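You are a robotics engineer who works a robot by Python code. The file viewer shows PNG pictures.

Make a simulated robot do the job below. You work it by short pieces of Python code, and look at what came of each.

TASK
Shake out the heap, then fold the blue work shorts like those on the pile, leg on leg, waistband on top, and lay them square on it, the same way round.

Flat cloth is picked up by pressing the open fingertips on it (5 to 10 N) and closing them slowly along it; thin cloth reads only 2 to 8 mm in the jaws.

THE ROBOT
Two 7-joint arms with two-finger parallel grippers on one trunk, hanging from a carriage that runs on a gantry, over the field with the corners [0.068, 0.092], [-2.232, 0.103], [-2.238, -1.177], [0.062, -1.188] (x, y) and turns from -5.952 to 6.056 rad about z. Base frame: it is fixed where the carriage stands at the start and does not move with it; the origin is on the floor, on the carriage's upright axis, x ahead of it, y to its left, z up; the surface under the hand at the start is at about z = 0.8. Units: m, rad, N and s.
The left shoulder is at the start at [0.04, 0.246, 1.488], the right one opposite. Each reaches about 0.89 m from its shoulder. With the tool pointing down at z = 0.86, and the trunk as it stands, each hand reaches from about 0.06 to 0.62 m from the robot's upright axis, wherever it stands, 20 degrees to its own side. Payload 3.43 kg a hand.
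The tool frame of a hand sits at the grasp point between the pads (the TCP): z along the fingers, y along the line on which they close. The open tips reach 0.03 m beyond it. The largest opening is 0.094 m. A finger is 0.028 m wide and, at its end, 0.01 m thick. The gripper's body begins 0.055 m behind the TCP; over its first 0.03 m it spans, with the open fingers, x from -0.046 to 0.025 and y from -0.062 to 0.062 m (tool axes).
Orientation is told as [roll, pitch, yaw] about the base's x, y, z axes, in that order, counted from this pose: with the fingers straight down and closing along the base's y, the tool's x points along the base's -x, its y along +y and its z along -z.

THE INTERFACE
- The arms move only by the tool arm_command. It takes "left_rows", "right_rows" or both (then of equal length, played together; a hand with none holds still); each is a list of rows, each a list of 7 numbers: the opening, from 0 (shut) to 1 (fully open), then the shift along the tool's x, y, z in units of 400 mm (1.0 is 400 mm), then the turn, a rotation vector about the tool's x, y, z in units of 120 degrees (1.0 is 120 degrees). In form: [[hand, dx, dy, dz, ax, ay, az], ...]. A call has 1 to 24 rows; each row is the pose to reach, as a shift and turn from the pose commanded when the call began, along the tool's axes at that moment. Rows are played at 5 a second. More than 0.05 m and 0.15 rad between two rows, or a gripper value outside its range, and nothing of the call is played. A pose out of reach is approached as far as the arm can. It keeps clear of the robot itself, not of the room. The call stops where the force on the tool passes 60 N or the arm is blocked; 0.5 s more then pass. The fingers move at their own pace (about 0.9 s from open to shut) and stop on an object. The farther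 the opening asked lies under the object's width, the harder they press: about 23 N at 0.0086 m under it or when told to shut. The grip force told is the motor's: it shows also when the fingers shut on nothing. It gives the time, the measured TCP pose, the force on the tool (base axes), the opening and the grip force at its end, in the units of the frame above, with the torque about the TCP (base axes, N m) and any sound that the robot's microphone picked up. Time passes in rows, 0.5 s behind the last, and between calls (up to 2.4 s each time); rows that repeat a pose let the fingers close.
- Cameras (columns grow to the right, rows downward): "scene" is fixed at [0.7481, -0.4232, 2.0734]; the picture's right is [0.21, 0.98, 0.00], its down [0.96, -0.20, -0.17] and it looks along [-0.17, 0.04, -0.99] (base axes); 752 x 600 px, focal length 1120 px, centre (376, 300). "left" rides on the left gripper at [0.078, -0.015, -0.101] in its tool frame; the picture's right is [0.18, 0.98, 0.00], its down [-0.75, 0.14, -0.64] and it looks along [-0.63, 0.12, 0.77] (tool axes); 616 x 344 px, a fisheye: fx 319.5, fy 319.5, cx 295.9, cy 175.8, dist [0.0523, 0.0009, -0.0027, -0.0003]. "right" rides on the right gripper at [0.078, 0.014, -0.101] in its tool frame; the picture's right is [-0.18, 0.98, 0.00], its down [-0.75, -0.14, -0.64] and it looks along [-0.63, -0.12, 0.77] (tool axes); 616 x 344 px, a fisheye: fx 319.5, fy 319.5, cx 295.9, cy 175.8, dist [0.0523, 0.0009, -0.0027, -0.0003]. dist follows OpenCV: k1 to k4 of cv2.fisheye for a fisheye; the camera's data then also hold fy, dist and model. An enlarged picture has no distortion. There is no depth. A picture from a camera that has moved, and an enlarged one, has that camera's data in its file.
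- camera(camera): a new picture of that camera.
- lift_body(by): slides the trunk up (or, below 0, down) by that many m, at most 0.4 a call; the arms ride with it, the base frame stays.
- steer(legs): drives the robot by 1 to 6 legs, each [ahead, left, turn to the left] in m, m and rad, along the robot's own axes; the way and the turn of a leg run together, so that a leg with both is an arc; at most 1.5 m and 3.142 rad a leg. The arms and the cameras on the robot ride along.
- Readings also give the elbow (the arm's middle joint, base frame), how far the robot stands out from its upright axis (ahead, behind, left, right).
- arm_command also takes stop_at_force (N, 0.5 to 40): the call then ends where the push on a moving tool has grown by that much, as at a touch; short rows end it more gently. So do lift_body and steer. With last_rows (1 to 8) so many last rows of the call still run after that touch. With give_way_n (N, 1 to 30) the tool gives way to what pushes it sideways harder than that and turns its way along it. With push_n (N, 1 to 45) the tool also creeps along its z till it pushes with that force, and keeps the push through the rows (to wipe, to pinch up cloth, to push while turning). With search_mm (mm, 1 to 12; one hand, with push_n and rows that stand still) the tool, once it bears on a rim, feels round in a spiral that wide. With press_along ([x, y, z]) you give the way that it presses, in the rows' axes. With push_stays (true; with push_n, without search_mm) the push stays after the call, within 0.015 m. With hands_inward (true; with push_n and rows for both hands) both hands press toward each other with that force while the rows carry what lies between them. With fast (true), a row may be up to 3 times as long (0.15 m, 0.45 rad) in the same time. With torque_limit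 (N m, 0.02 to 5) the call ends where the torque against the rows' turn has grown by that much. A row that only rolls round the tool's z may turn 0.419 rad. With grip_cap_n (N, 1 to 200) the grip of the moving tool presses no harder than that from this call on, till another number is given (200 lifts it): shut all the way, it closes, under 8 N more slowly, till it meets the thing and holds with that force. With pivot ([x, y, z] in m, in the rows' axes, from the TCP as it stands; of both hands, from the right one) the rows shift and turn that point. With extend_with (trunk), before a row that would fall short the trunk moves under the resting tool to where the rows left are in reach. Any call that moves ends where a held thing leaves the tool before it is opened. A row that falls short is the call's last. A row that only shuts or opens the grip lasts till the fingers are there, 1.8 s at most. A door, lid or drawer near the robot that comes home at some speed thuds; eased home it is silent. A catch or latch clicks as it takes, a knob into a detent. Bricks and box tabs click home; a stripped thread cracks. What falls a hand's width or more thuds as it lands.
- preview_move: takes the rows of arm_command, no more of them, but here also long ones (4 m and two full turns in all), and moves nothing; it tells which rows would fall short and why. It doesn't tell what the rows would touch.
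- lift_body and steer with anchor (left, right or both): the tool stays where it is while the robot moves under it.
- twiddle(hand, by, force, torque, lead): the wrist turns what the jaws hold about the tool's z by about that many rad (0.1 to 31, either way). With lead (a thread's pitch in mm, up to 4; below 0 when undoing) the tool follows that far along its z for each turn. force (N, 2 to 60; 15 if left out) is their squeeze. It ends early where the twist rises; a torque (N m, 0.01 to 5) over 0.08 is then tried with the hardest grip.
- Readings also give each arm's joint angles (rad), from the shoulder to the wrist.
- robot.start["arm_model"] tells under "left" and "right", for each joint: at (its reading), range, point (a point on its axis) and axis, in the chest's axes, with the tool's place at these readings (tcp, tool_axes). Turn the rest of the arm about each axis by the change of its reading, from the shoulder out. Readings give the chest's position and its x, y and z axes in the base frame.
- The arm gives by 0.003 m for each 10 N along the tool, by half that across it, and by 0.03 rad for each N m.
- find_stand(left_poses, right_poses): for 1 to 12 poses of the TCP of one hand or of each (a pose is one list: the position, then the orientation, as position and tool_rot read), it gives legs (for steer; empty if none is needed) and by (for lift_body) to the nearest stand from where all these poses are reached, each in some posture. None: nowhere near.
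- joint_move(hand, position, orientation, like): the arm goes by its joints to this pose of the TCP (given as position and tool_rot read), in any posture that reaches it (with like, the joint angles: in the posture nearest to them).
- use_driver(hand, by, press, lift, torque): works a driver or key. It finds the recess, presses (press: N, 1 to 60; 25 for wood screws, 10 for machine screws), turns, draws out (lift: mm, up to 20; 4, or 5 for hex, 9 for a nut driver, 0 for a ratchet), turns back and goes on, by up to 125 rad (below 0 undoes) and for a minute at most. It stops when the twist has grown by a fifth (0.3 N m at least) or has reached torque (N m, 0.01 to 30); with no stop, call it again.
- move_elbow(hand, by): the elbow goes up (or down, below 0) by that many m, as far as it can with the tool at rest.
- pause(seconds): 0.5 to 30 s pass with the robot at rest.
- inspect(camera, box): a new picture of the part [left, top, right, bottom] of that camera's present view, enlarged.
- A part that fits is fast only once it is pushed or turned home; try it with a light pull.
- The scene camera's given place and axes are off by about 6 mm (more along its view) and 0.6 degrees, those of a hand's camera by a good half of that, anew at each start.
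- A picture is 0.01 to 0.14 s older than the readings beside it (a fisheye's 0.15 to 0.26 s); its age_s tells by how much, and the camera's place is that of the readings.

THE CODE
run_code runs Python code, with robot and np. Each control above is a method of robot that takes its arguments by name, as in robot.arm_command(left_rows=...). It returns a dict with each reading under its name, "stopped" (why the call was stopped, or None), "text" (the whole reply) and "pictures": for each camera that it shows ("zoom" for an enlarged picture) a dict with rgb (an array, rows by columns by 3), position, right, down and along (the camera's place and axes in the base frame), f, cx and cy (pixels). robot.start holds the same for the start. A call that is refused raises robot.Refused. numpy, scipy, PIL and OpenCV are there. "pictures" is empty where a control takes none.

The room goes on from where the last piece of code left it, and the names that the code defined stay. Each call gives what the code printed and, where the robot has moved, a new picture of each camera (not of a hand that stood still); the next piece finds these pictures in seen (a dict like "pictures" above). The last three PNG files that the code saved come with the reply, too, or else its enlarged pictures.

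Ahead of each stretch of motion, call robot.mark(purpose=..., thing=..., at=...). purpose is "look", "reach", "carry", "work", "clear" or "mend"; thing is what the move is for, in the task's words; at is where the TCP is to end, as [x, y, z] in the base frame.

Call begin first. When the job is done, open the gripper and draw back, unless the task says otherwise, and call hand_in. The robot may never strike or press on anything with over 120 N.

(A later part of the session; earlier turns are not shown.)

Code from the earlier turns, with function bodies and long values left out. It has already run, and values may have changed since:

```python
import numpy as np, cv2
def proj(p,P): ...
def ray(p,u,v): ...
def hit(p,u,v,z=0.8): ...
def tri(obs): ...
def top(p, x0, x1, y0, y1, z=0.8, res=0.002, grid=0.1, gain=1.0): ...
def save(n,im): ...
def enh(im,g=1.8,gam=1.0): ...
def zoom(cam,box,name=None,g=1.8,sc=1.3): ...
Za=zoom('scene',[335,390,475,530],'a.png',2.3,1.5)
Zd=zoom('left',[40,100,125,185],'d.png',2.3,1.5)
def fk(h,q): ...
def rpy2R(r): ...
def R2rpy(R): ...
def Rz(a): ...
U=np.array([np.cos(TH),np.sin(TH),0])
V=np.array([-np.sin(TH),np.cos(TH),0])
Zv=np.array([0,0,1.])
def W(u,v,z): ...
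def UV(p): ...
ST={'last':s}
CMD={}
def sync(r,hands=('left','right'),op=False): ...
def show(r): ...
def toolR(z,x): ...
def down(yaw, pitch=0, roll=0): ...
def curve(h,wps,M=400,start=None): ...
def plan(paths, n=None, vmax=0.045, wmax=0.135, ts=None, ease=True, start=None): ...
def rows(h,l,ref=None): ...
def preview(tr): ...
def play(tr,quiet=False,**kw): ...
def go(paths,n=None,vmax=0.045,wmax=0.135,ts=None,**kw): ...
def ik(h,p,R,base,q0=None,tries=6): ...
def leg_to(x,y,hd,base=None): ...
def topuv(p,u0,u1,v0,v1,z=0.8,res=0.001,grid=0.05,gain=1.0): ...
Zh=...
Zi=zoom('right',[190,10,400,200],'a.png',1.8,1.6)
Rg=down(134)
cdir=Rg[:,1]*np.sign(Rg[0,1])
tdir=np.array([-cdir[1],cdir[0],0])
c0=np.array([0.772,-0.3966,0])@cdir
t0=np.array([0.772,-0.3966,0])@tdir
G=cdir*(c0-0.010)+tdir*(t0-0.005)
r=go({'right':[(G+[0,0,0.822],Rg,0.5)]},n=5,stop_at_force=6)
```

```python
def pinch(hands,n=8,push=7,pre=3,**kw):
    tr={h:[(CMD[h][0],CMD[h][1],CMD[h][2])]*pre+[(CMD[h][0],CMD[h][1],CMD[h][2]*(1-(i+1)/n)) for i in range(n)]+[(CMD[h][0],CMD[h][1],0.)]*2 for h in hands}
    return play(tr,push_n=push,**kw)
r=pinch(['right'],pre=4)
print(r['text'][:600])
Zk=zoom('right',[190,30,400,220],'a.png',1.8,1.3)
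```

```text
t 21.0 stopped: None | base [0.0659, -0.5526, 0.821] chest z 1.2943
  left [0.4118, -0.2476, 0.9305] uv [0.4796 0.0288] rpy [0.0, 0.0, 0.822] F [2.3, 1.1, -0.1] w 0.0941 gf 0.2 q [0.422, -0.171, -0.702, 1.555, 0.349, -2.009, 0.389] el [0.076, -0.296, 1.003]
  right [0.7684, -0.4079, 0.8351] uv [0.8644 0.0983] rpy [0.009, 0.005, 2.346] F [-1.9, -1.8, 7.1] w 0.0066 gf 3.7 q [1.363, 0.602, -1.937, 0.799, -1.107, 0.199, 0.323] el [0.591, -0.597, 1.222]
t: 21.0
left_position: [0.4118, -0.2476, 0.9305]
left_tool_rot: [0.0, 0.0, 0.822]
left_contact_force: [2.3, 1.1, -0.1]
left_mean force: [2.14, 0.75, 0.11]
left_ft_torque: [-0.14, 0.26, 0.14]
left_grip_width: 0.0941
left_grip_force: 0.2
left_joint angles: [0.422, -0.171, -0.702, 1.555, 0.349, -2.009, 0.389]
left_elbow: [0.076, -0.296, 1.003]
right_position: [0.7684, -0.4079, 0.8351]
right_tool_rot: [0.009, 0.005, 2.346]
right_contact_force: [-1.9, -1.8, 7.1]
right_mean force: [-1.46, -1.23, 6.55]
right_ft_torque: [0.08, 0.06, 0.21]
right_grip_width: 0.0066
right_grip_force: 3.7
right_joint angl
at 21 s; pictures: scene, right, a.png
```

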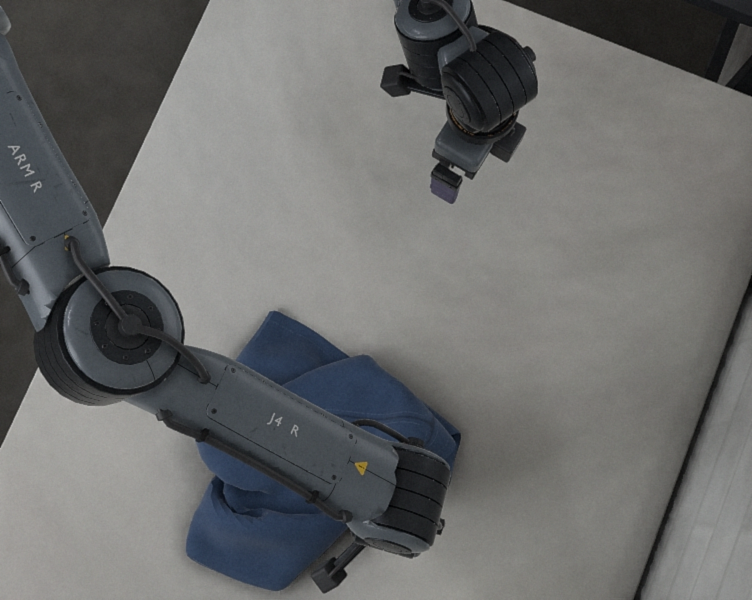

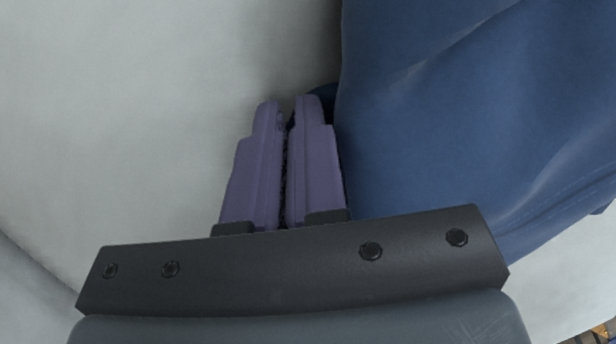

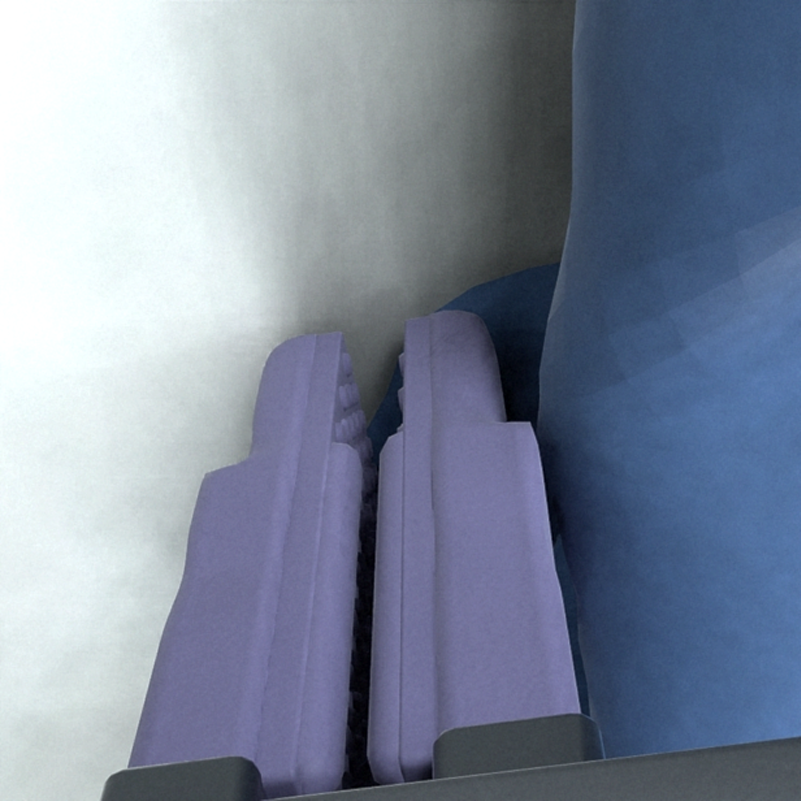

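```python
robot.mark(purpose='work',thing='lift the heap of shorts to shake it out',at=list(map(float,W(0.75,0.0,1.48))))
p=CMD['right'][0]
r=go({'right':[(p+[0,0,0.004],Rg,0),(p+[0,0,0.03],Rg,0),(p+[-0.01,-0.01,0.16],Rg,0)]},ts=[0,2,4,9],n=10)
Zk=zoom('right',[190,30,400,220],'a.png',1.8,1.3)
```

```text
t 23.5 stopped: None | base [0.0659, -0.5526, 0.821] chest z 1.2944
  left [0.4112, -0.2474, 0.9304] uv [0.479  0.0286] rpy [0.0, 0.0, 0.822] F [2.2, 0.3, -0.2] w 0.0941 gf 0.0 q [0.422, -0.171, -0.702, 1.555, 0.349, -2.009, 0.389] el [0.076, -0.296, 1.003]
  right [0.7571, -0.419, 0.9925] uv [0.8613 0.0828] rpy [-0.005, 0.002, 2.339] F [-2.4, -1.3, -2.3] w 0.0021 gf 22.8 q [1.724, 0.805, -1.984, 1.22, -1.318, 0.199, 0.475] el [0.61, -0.659, 1.321]
at 24 s; pictures: scene, right, a.png
```

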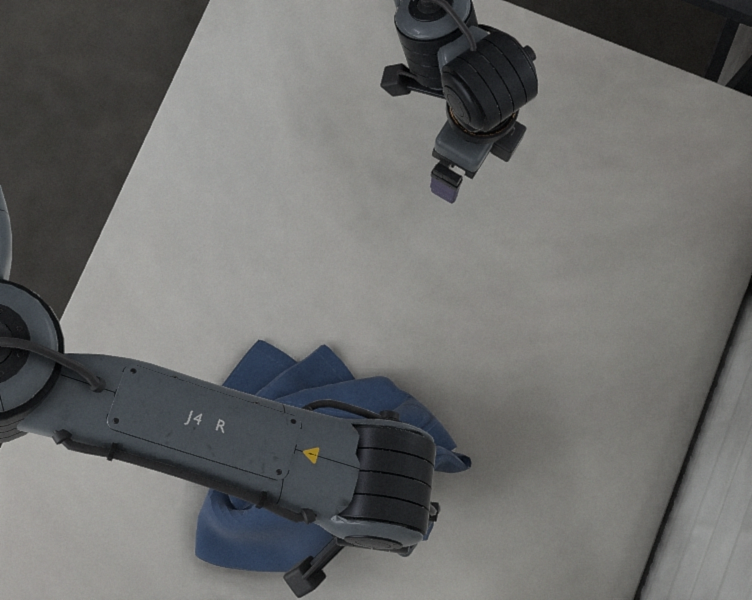

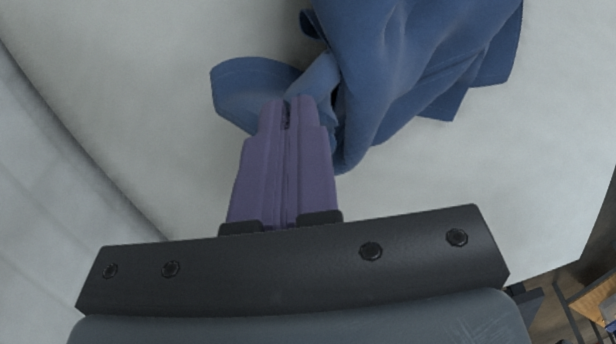

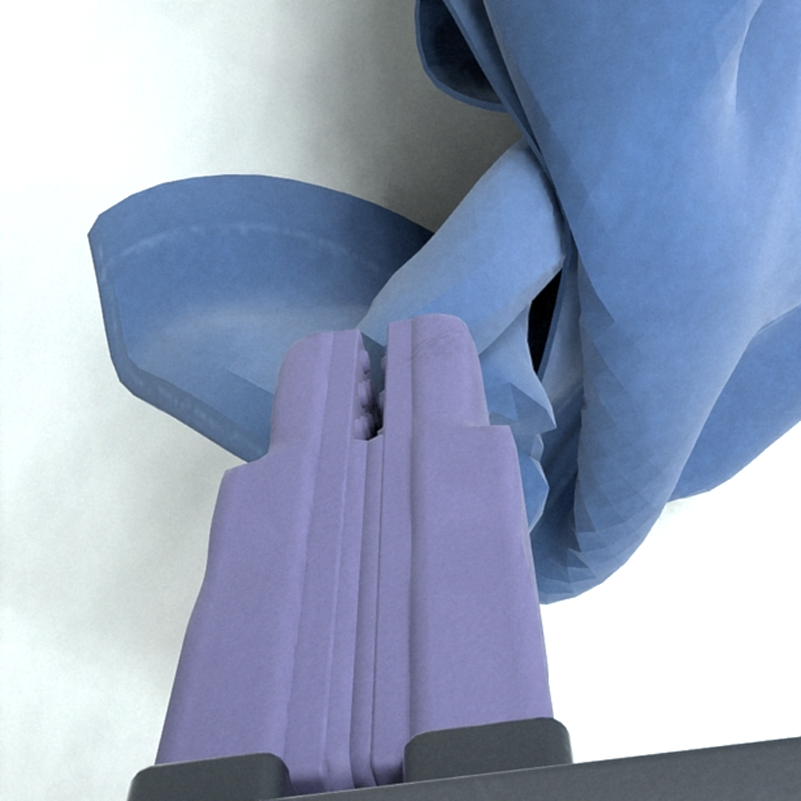

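```python
def base(): 
    r=ST['last']; return (r['chest position'][0],r['chest position'][1],r['robot x, y, heading'][2],r['chest position'][2])
for R in [down(140,35,0),down(140,20,-35),down(140,30,-30)]:
    print(np.round(UV(R[:,2]),2),ik('right',W(0.72,0.0,1.5),R,base(),ST['last']['right_joint angles']))
    tr=plan({'right':[(W(0.72,0.0,1.5),R,0)]},vmax=0.035); preview(tr)
```

```text
[-0.57  0.06 -0.82] (np.float64(0.0), array([ 2.68,  0.72, -2.57,  1.19,  1.11,  1.84,  2.88]))
17 rows; right hand would fall short: row 14, 15, 16, 17 (row 14: joint 3, 5 at its end (1 is at the shoulder); short by 0.032 m and 0.035 rad; another posture of the arm reaches the last pose; with extend_with the robot looks for a place from which the rows are in reach)
[-0.22  0.6  -0.77] (np.float64(0.0), array([ 2.79,  0.89, -1.91,  1.62, -1.47,  0.61,  0.92]))
17 rows; every row is in reach
[-0.38  0.54 -0.75] (np.float64(0.0), array([ 2.71,  0.93, -1.84,  1.55, -1.47,  0.72,  0.94]))
17 rows; every row is in reach
at 25 s; pictures: scene
```

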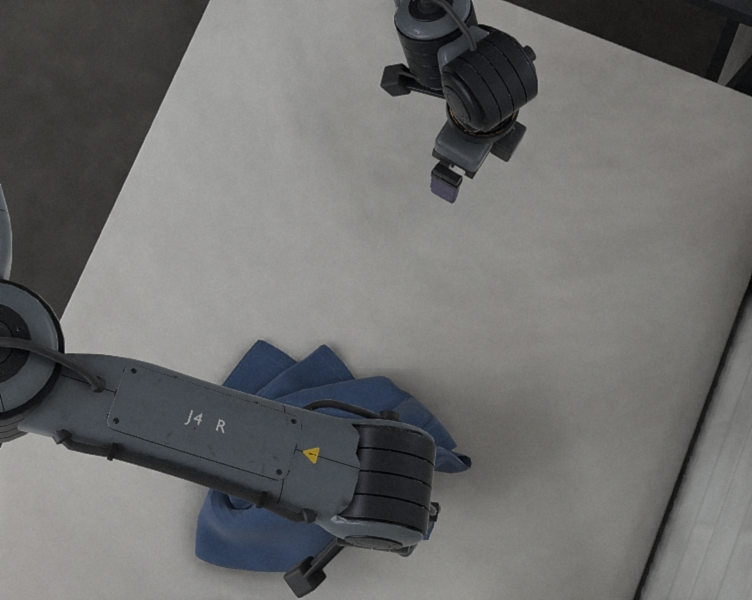

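```python
RH=down(140,25,-40)
r=go({'right':[(W(0.76,0.03,1.25),down(137,12,-20),0),(W(0.70,-0.02,1.5),RH,0)]},vmax=0.035)
robot.pause(seconds=1.0)
Pl=robot.camera(camera='left')['pictures']['left']; save('a.png',cv2.resize(enh(Pl['rgb'],1.6),None,fx=1.6,fy=1.6))
```

```text
t 28.9 stopped: None | base [0.0659, -0.5526, 0.821] chest z 1.2954
  left [0.4111, -0.2475, 0.9302] uv [0.479  0.0285] rpy [0.0, 0.0, 0.822] F [3.2, 1.0, 1.0] w 0.0941 gf 0.1 q [0.421, -0.171, -0.702, 1.553, 0.349, -2.007, 0.389] el [0.076, -0.296, 1.004]
  right [0.5619, -0.4154, 1.4968] uv [ 0.6983 -0.0247] rpy [-0.705, -0.433, 2.443] F [-3.3, -0.5, -3.6] w 0.0021 gf 22.3 q [2.773, 1.016, -1.777, 1.831, -1.41, 0.524, 1.138] el [0.526, -0.82, 1.484]
at 30 s; pictures: scene, right, a.png
```

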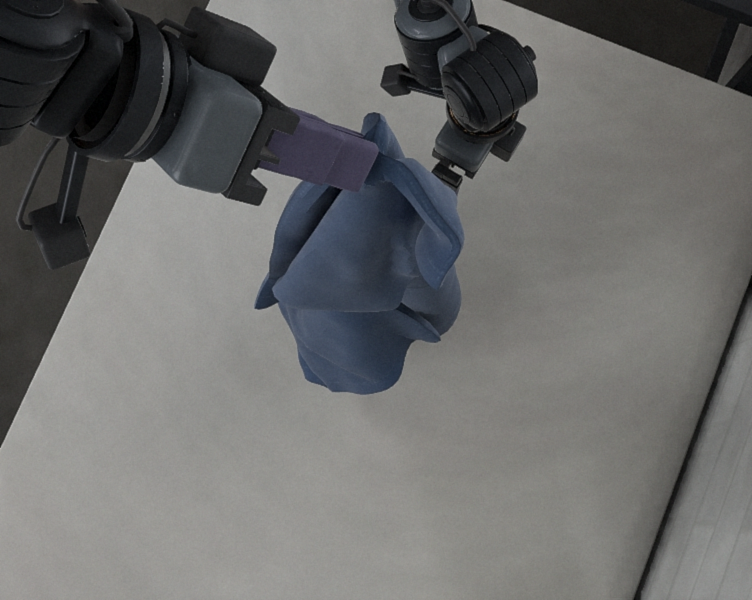

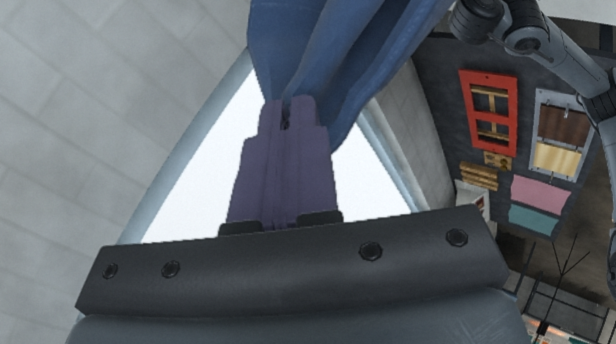

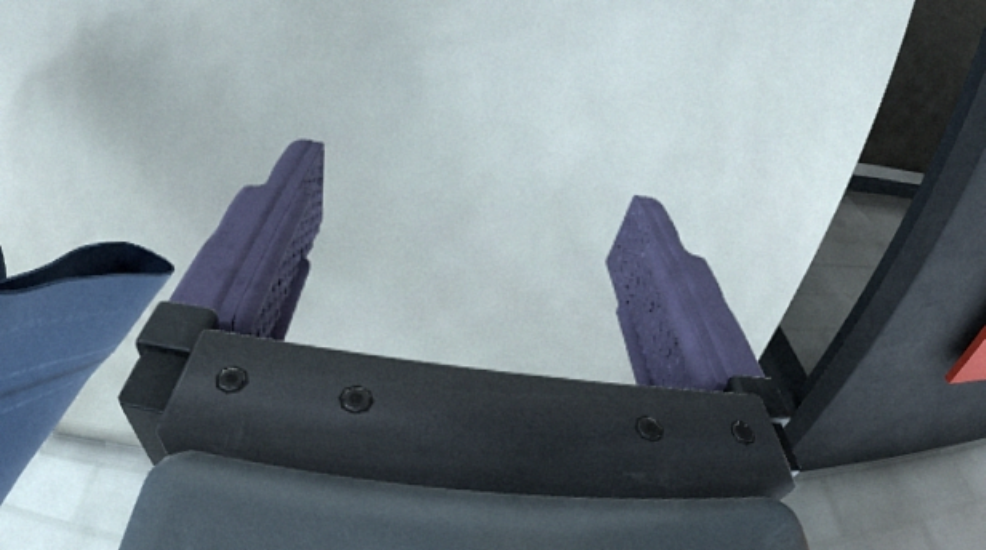

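```python
Sa=zoom('scene',[230,90,500,410],'a.png',2.2,1.6)
La=zoom('left',[0,110,140,330],'b.png',2.0,1.5)
Ra=zoom('right',[220,0,470,170],'c.png',2.0,1.5)
```

```text
at 33 s; pictures: a.png, b.png, c.png
```

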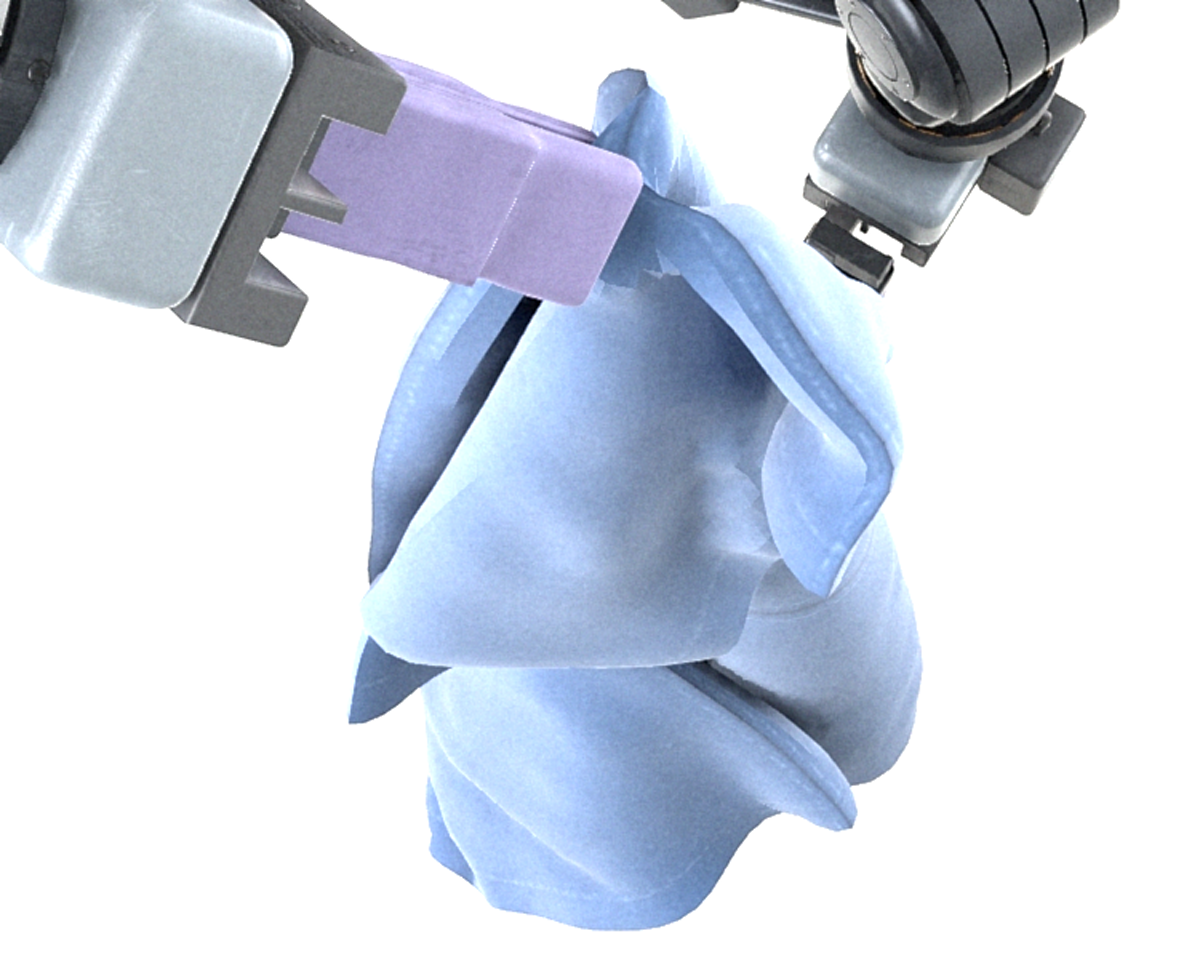

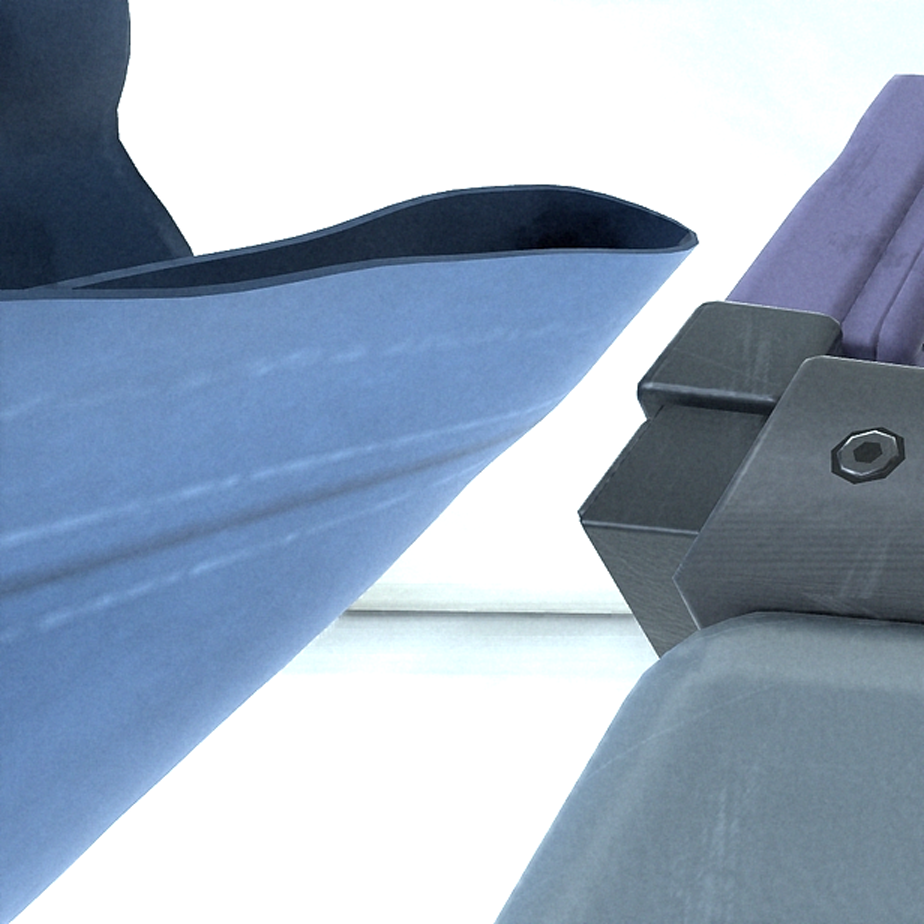

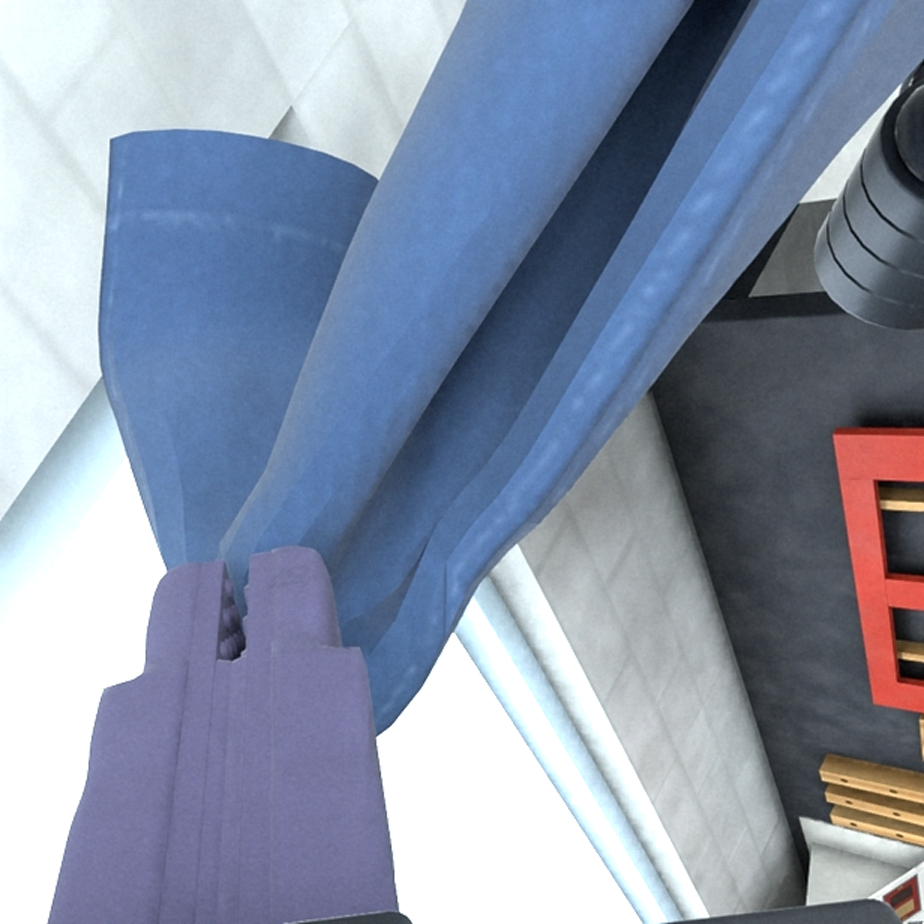

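```python
Sc=robot.camera(camera='scene')['pictures']['scene']
d=ray(La,697/1.5,241/1.5); o=La['position']; print(o,d,UV(d))
im=enh(Sc['rgb'],1.8).copy()
for t in np.arange(0.1,0.45,0.025):
    X=o+t*d; uv=proj(Sc,X); print(round(t,3),np.round(X,3),UV(X),np.round(uv)); cv2.circle(im,tuple(np.round(uv).astype(int)),2,(255,0,0),-1)
d2=ray(La,545/1.5,412/1.5); print('angle corner-seam',np.arccos(d@d2),UV(d2))
d3=ray(La,0,293/1.5); d4=ray(La,0,590/1.5); print(np.arccos(d3@d4),UV(d3),UV(d4))
save('a.png',cv2.resize(im[50:450,150:600],None,fx=2,fy=2))
Lb=zoom('left',[0,0,200,344],'b.png',2.0,1.5)
Rb=zoom('right',[400,0,616,300],'c.png',1.6,1.5)
```

```text
[ 0.3679 -0.3138  1.0313] [ 0.75620669  0.13023993 -0.6412402 ] [ 0.5499  0.5352 -0.6412]
0.1 [ 0.444 -0.301  0.967] [0.5359 0.0029 0.9672] [431. 172.]
0.125 [ 0.462 -0.298  0.951] [0.5496 0.0162 0.9511] [438. 193.]
0.15 [ 0.481 -0.294  0.935] [0.5634 0.0296 0.9351] [444. 214.]
0.175 [ 0.5   -0.291  0.919] [0.5771 0.043  0.9191] [450. 234.]
0.2 [ 0.519 -0.288  0.903] [0.5909 0.0564 0.9031] [456. 254.]
0.225 [ 0.538 -0.284  0.887] [0.6046 0.0698 0.887 ] [461. 273.]
0.25 [ 0.557 -0.281  0.871] [0.6184 0.0831 0.871 ] [467. 292.]
0.275 [ 0.576 -0.278  0.855] [0.6321 0.0965 0.855 ] [472. 310.]
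0.3 [ 0.595 -0.275  0.839] [0.6459 0.1099 0.8389] [478. 329.]
0.325 [ 0.614 -0.271  0.823] [0.6596 0.1233 0.8229] [483. 346.]
0.35 [ 0.633 -0.268  0.807] [0.6734 0.1367 0.8069] [488. 364.]
0.375 [ 0.651 -0.265  0.791] [0.6871 0.15   0.7908] [493. 381.]
0.4 [ 0.67  -0.262  0.775] [0.7009 0.1634 0.7748] [498. 397.]
0.425 [ 0.689 -0.258  0.759] [0.7146 0.1768 0.7588] [503. 414.]
angle corner-seam 0.17295494041498485 [ 0.6233  0.6015 -0.4996]
0.17892122572034944 [ 0.8064  0.4117 -0.4246] [ 0.7855  0.5401 -0.3021]
at 36 s; pictures: a.png, b.png, c.png
```

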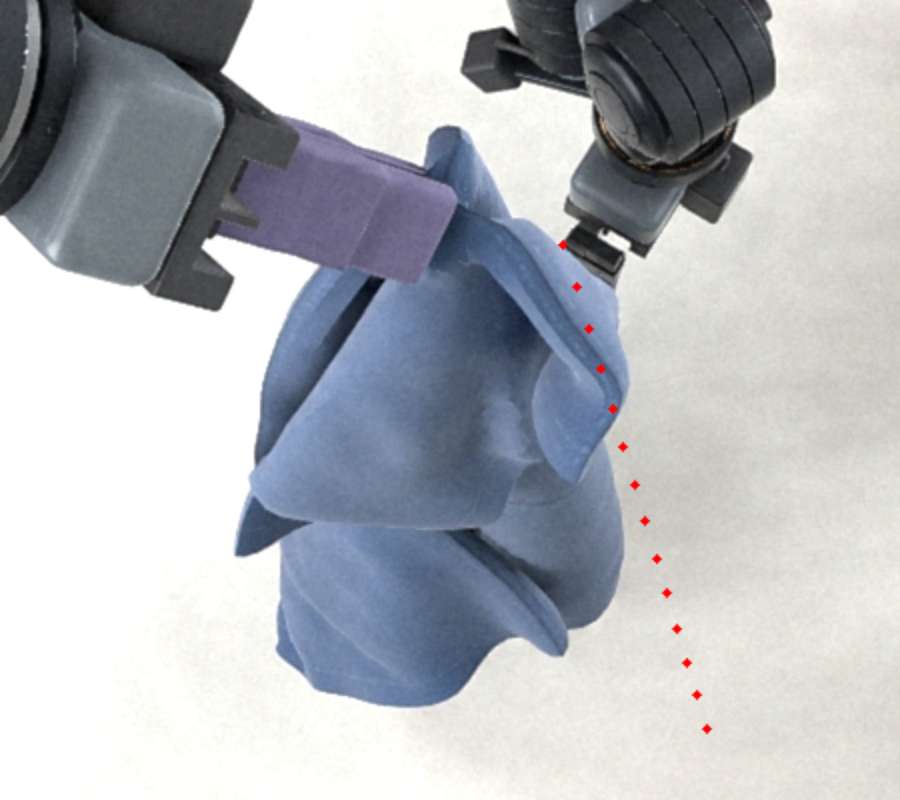

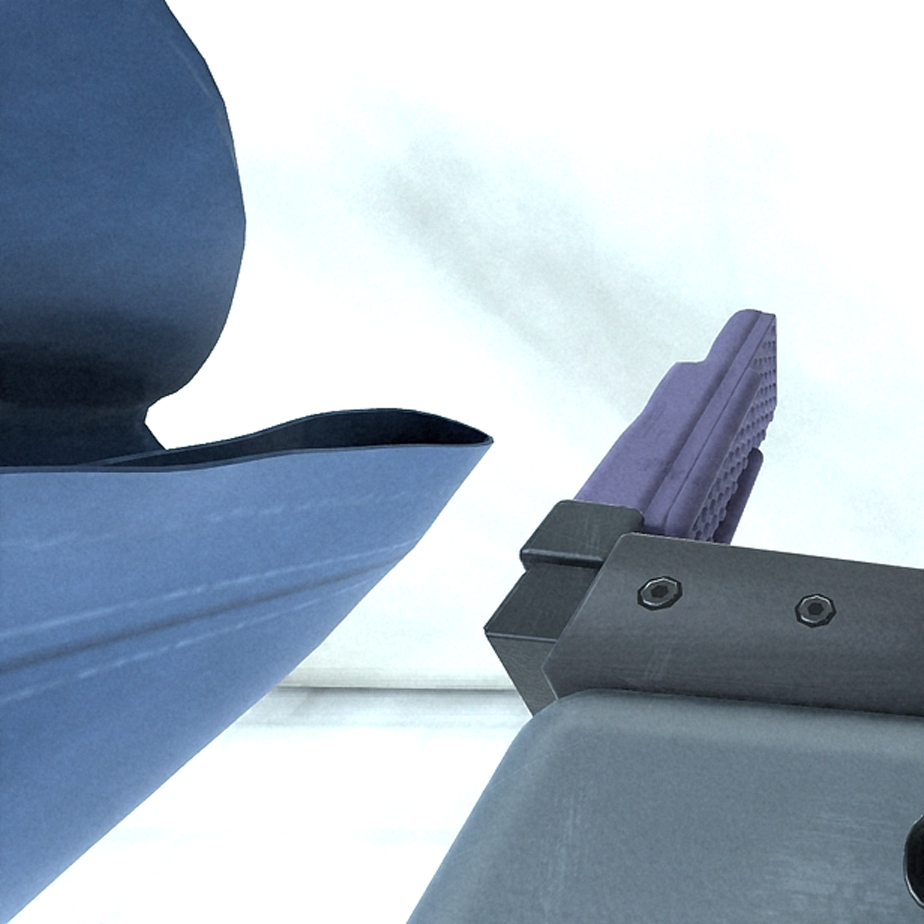

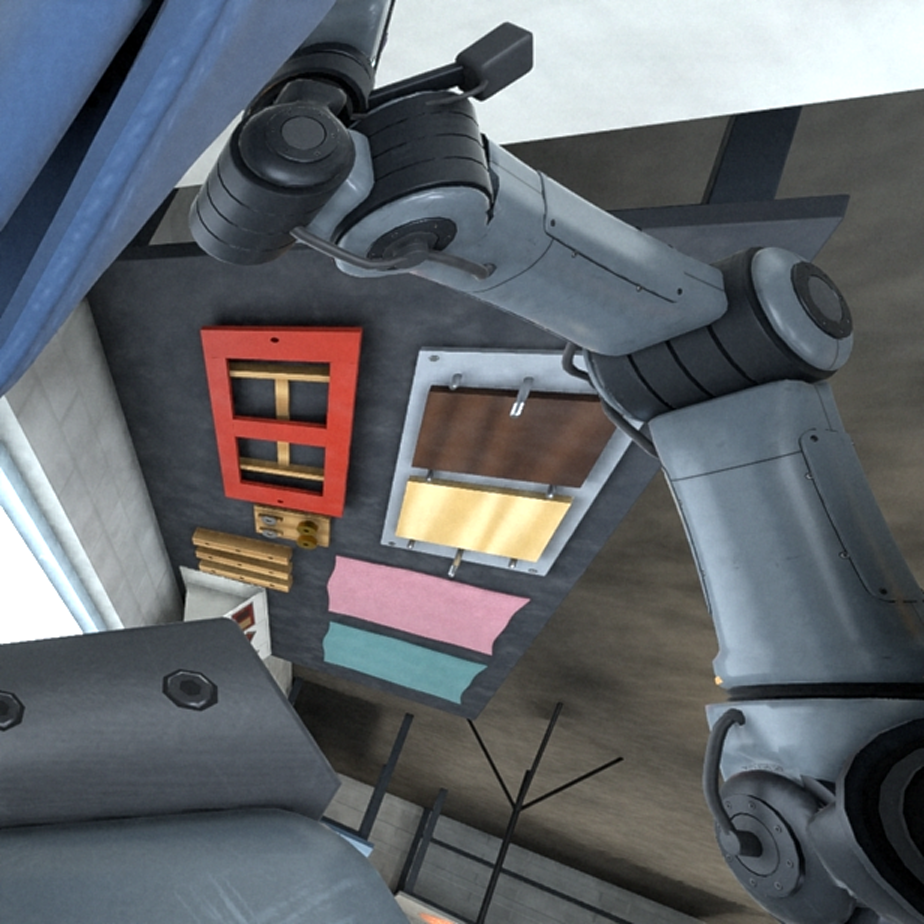

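```python
sync(robot.camera(camera='left') if False else ST['last'],('left',))
robot.mark(purpose='reach',thing='free waistband corner of the shorts',at=[0.52,-0.29,0.92])
RL=down(-30,70)
tr=plan({'left':[(W(0.46,0.03,0.94),RL,0.6)]}); pv=preview(tr)
print(ik('left',W(0.46,0.03,0.94),RL,base(),ST['last']['left_joint angles']))
if 'every row' in pv['text']:
    play(tr); Lc=zoom('left',[130,0,470,240],'a.png',2.0,1.6)
```

```text
14 rows; left hand would fall short: row 6, 7, 8, 9, 10, 11, 12, 13, 14 (row 6: the arm would meet the robot's body; short by 0.002 m and 0.192 rad; another posture of the arm reaches the last pose; with extend_with the robot looks for a place from which the rows are in reach)
(np.float64(0.0), array([ 0.22,  0.23, -0.32,  1.69, -1.13, -0.21,  0.37]))
at 37 s; pictures: scene
```

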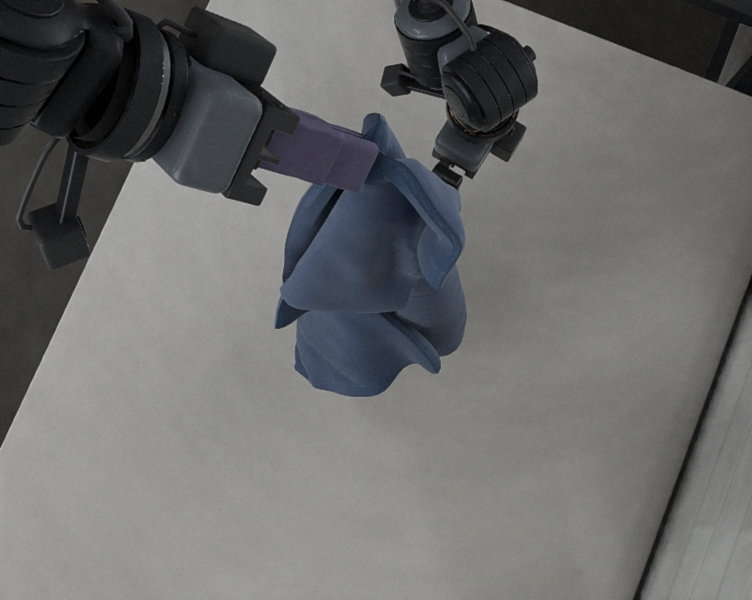

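```python
for wp in [[(W(0.47,0.04,0.94),down(35,40),0.8),(W(0.46,0.03,0.94),RL,0.6)],
           [(W(0.47,0.04,0.94),down(20,55),0.8),(W(0.46,0.03,0.94),down(-20,70),0.6)],
           [(W(0.47,0.04,0.94),down(47,45),0.8),(W(0.46,0.03,0.94),down(-30,70),0.6)]]:
    tr=plan({'left':wp}); pv=preview(tr)
```

```text
16 rows; every row is in reach
15 rows; every row is in reach
17 rows; every row is in reach
at 39 s; pictures: scene
```

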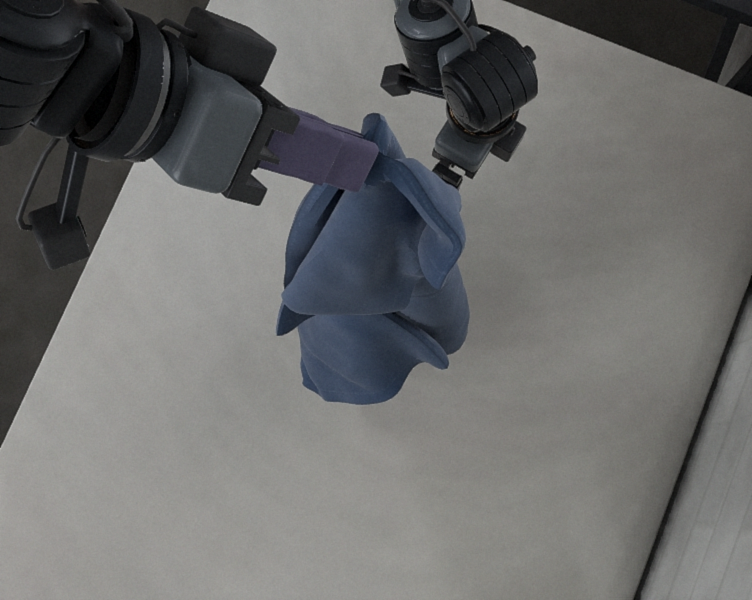

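```python
go({'left':[(W(0.47,0.04,0.94),down(20,55),0.8),(W(0.45,0.03,0.94),down(-22,70),0.7)]})
Lc=zoom('left',[130,0,470,240],'a.png',2.0,1.6)
```

```text
t 45.3 stopped: None | base [0.0659, -0.5526, 0.821] chest z 1.2947
  left [0.3875, -0.2294, 0.9402] uv [0.4493 0.03  ] rpy [-0.005, -1.22, -0.38] F [-0.7, 2.3, 3.5] w 0.065 gf 0.0 q [0.236, 0.468, -0.586, 1.827, -0.749, -0.161, 0.539] el [-0.122, -0.193, 0.999]
  right [0.5621, -0.4151, 1.4966] uv [ 0.6983 -0.0243] rpy [-0.705, -0.433, 2.443] F [-3.6, 0.2, -2.6] w 0.0021 gf 23.1 q [2.773, 1.014, -1.777, 1.827, -1.41, 0.525, 1.136] el [0.526, -0.82, 1.484]
at 45 s; pictures: scene, left, a.png
```

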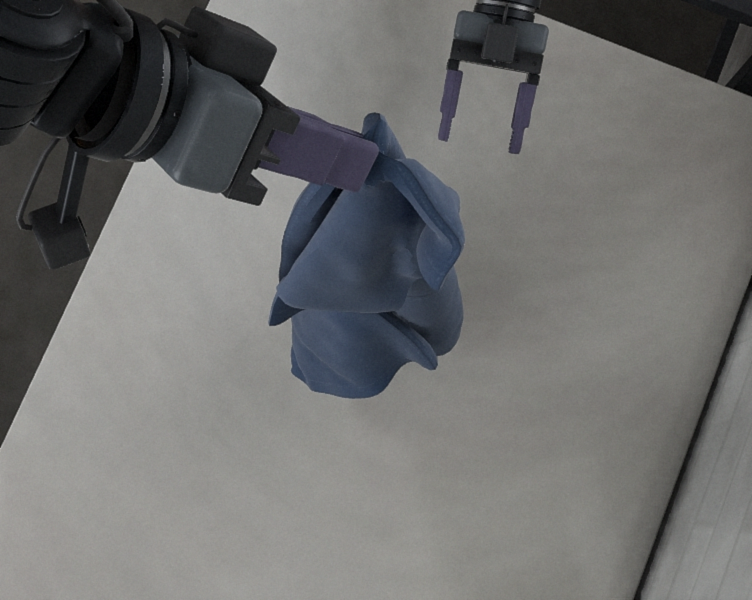

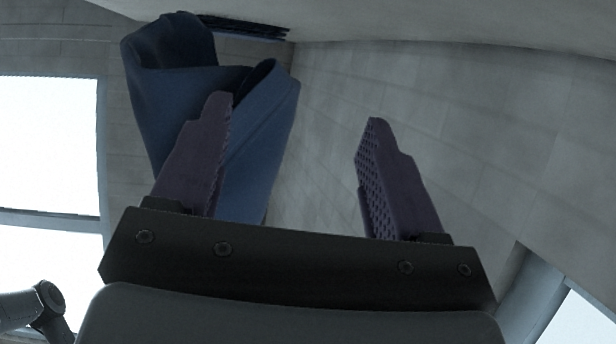

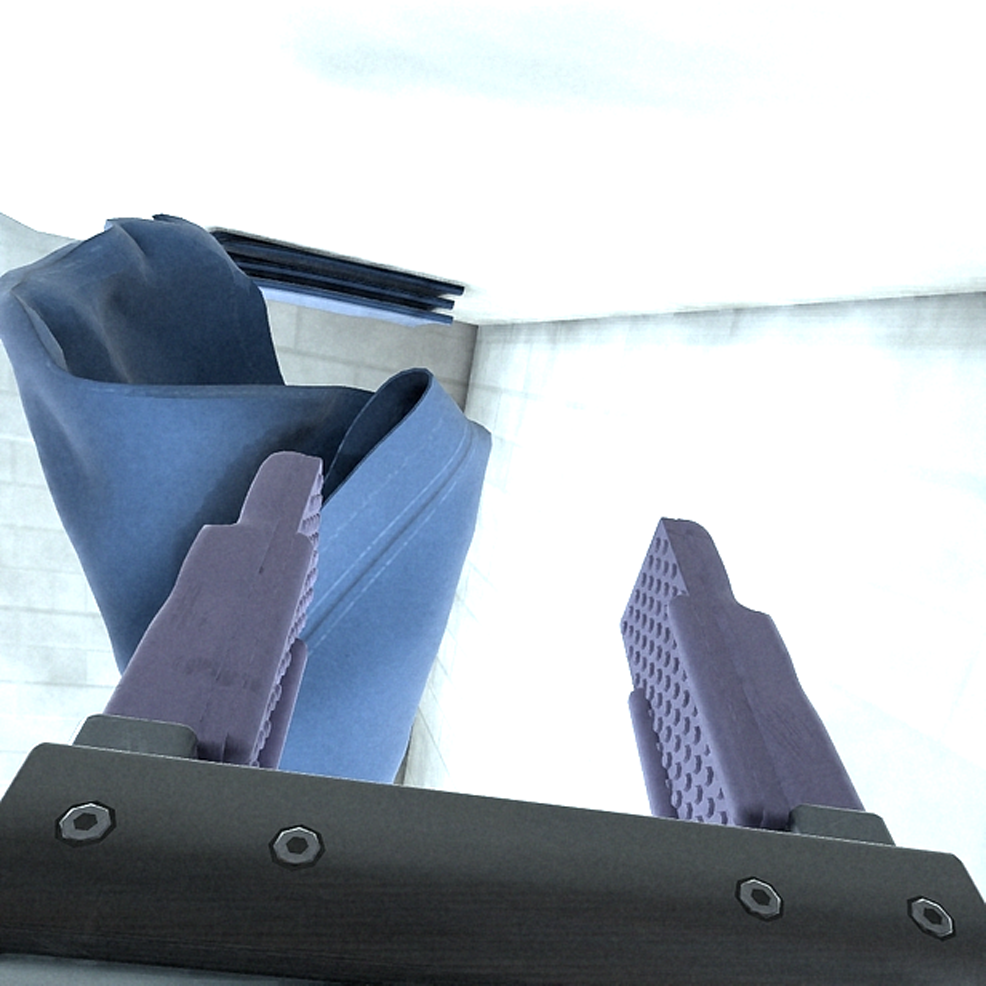

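```python
def virt(p,fwd,f=700,w=1000,h=800,up=(0,0,1),gain=1.6):
    a=np.array(fwd,float);a/=np.linalg.norm(a);rt=np.cross(a,up);rt/=np.linalg.norm(rt);dn=np.cross(a,rt)
    q={'position':np.array(p['position']),'right':rt,'down':dn,'along':a,'f':f,'cx':w/2,'cy':h/2}
    X,Y=np.meshgrid((np.arange(w)-w/2)/f,(np.arange(h)-h/2)/f)
    uv=proj(p,q['position']+X[...,None]*rt+Y[...,None]*dn+a).astype(np.float32)
    q['rgb']=enh(cv2.remap(np.ascontiguousarray(p['rgb']),uv[...,0],uv[...,1],cv2.INTER_CUBIC),gain); return q
r=robot.pause(seconds=15); show(r)
Lc=zoom('left',[100,0,340,200]); Sb=zoom('scene',[230,90,500,410],'b.png',2.2,1.3)
Ld=zoom('left',[100,0,340,200])
print(np.abs(Lc['rgb'].astype(float)-Ld['rgb']).mean())
Vc=virt(Ld,U+0.1*V+0.05*Zv,f=1100,gain=2.2); save('a.png',Vc['rgb'])
```

```text
t 60.8 stopped: None | base [0.0659, -0.5526, 0.821] chest z 1.2947
  left [0.3877, -0.2295, 0.9404] uv [0.4495 0.0301] rpy [-0.005, -1.22, -0.379] F [-0.7, 2.3, 3.4] w 0.065 gf 0.0 q [0.236, 0.468, -0.586, 1.827, -0.749, -0.162, 0.539] el [-0.122, -0.193, 0.999]
  right [0.5621, -0.4152, 1.4966] uv [ 0.6984 -0.0244] rpy [-0.705, -0.433, 2.443] F [-3.5, 0.3, -2.7] w 0.0021 gf 22.8 q [2.773, 1.014, -1.777, 1.827, -1.41, 0.525, 1.136] el [0.526, -0.82, 1.484]
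2.4449018243661103
at 61 s; pictures: scene, b.png, a.png
```

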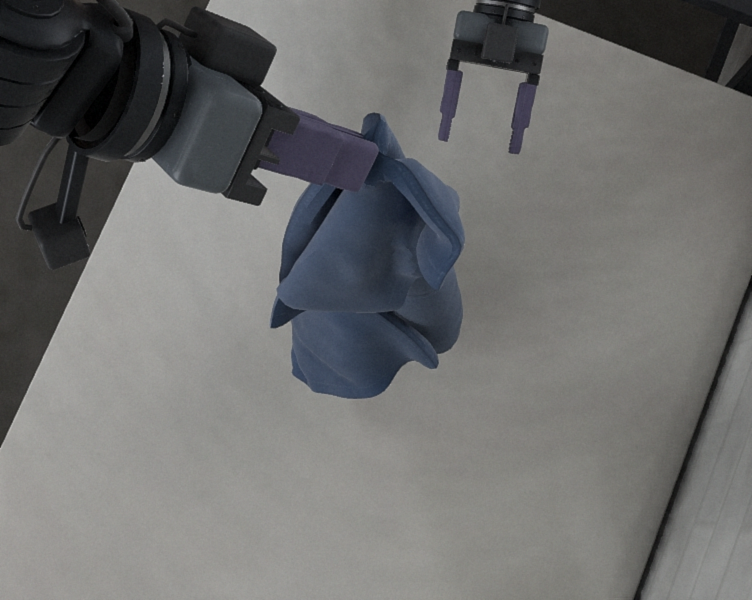

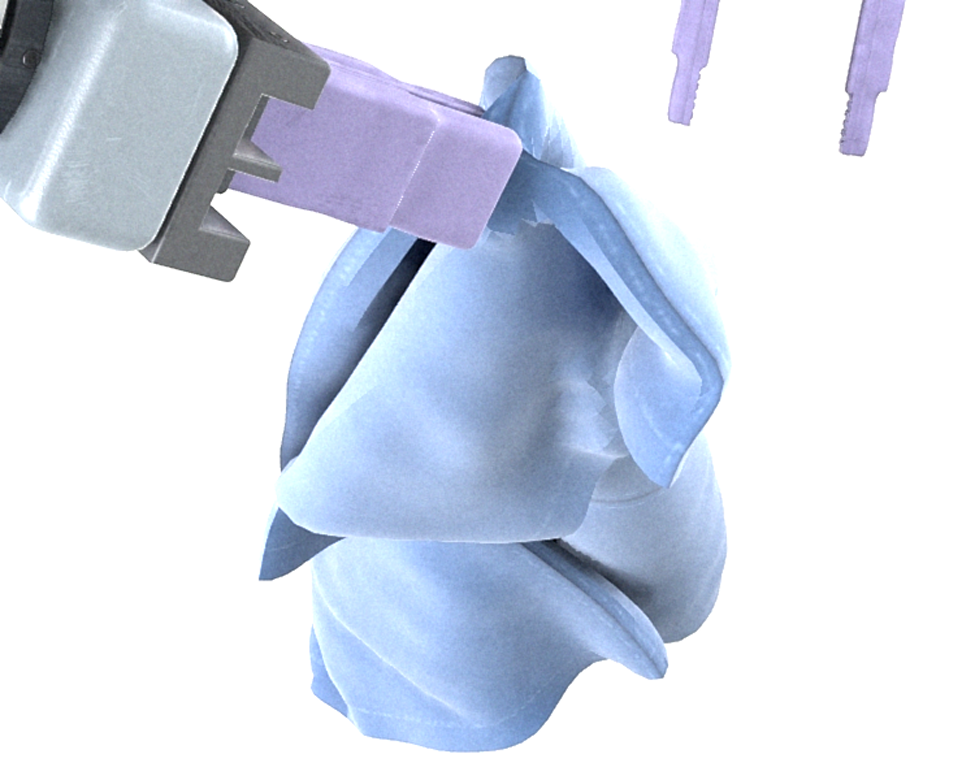

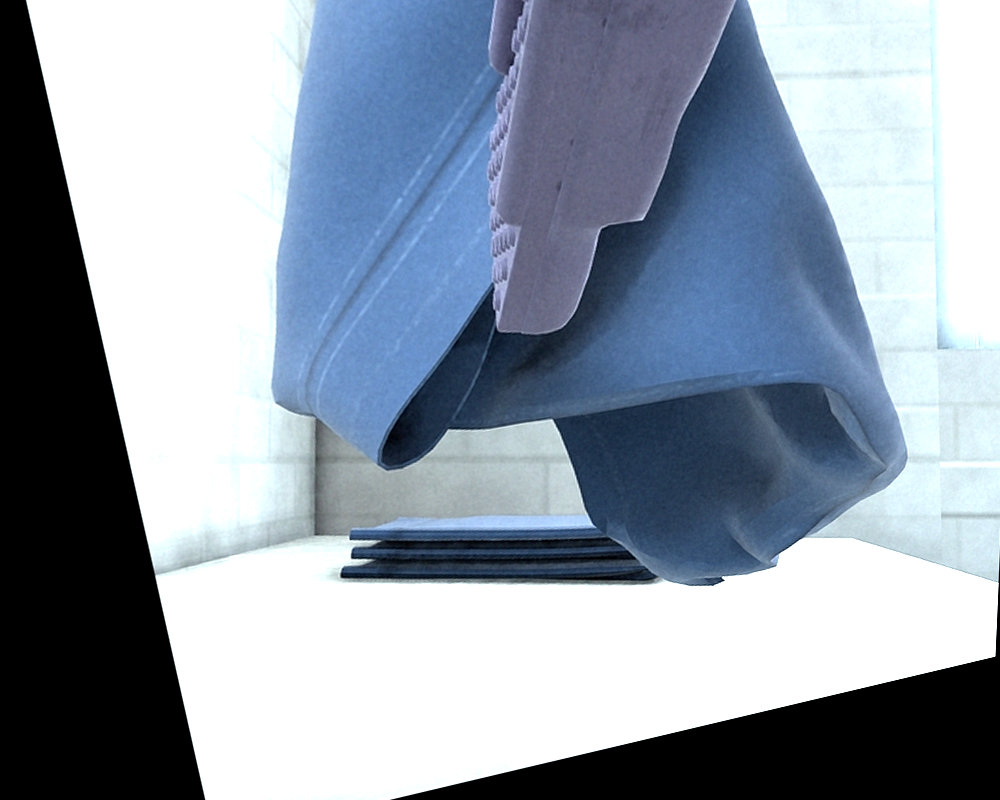

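```python
for nm,a,b,c in [('corner',(390,467),(697/1.5,241/1.5),(492/1.5,440/1.5)),('seam',(305,412),(545/1.5,412/1.5),(412/1.5,548/1.5))]:
    for P,uv in [(La,b),(Lb,c)]:
        X,e=tri([(Vc,*a),(P,*uv)]); print(nm,np.round(X,3),UV(X),e)
# waistband seam line: intersect planes from the two views
def plane(p,a,b): 
    n=np.cross(ray(p,*a),ray(p,*b)); return n/np.linalg.norm(n)
def on_plane(p,uv,o,n):
    d=ray(p,*uv); return p['position']+d*((o-p['position'])@n)/(d@n)
n2=plane(Lb,(412/1.5,548/1.5),(0,668/1.5))
for uv in [(320,355),(380,255),(490,95)]: print('seamline',UV(on_plane(Vc,uv,Lb['position'],n2)))
n2=plane(Lb,(480/1.5,443/1.5),(0,470/1.5))
for uv in [(383,450),(410,400),(490,288)]: print('edge',UV(on_plane(Vc,uv,Lb['position'],n2)))
print(UV(Vc['position']),UV(Lb['position']))
```

```text
corner [ 0.512 -0.294  0.903] [0.5885 0.0471 0.9032] [array([-25.4, -16.6]), array([ -5.7, -27.8])]
corner [ 0.527 -0.304  0.9  ] [0.607  0.0472 0.9005] [array([-9.5, -5.5]), array([-1.7, -6.5])]
seam [ 0.553 -0.288  0.918] [0.6189 0.0758 0.9178] [array([-20.5, -15.9]), array([ -5.7, -25.3])]
seam [ 0.567 -0.296  0.916] [0.6348 0.0768 0.9156] [array([-7.5, -5.1]), array([-1.6, -5.6])]
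seamline [0.6276 0.0685 0.9296]
seamline [0.6363 0.0538 0.9585]
seamline [0.5843 0.0169 0.986 ]
edge [0.6333 0.052  0.9035]
edge [0.6168 0.0415 0.9165]
edge [0.6285 0.0217 0.9475]
[ 0.333  -0.0106  0.9022] [ 0.4809 -0.0506  1.0313]
at 61 s; pictures: none, as the robot has not moved
```

```python
RL2=toolR(W(0.78,0.62,-0.08),W(-0.42,0.42,-0.8))
P2=W(0.607,0.04,0.925)-0.085*RL2[:,2]
print(UV(P2),'cam',UV(P2+RL2@[0.078,-0.015,-0.101]),'wrist',UV(P2-0.19*RL2[:,2]),ik('left',P2,RL2,base(),ST['last']['left_joint angles']))
tr=plan({'left':[(P2,RL2,0.8)]},vmax=0.03,wmax=0.11); pv=preview(tr)
if 'every row' in pv['text']:
    play(tr); Le=zoom('left',[130,0,470,240])
    Ve=virt(Le,RL2[:,2]+0.45*Zv+0.2*U-0.2*V,f=800,gain=2.2); save('a.png',Ve['rgb'])
```

```text
[ 0.5407 -0.0127  0.9318] cam [ 0.4361 -0.0522  0.8684] wrist [ 0.3924 -0.1306  0.947 ] (np.float64(0.0), array([-0.03,  0.2 , -0.87,  1.79,  0.12, -0.15, -0.53]))
9 rows; every row is in reach
t 62.9 stopped: None | base [0.0625, -0.5548, 0.823] chest z 1.2947
  left [0.439, -0.3162, 0.9322] uv [ 0.5409 -0.0124] rpy [1.44, -0.932, -1.393] F [-0.8, 0.6, 2.9] w 0.0739 gf 0.0 q [-0.021, 0.201, -0.871, 1.792, 0.126, -0.147, -0.531] el [-0.112, -0.319, 0.958]
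  right [0.5621, -0.4152, 1.4966] uv [ 0.6984 -0.0244] rpy [-0.705, -0.433, 2.443] F [-3.6, 0.1, -2.4] w 0.0021 gf 23.2 q [2.773, 1.014, -1.777, 1.827, -1.41, 0.525, 1.136] el [0.526, -0.819, 1.484]
at 63 s; pictures: scene, left, a.png
```

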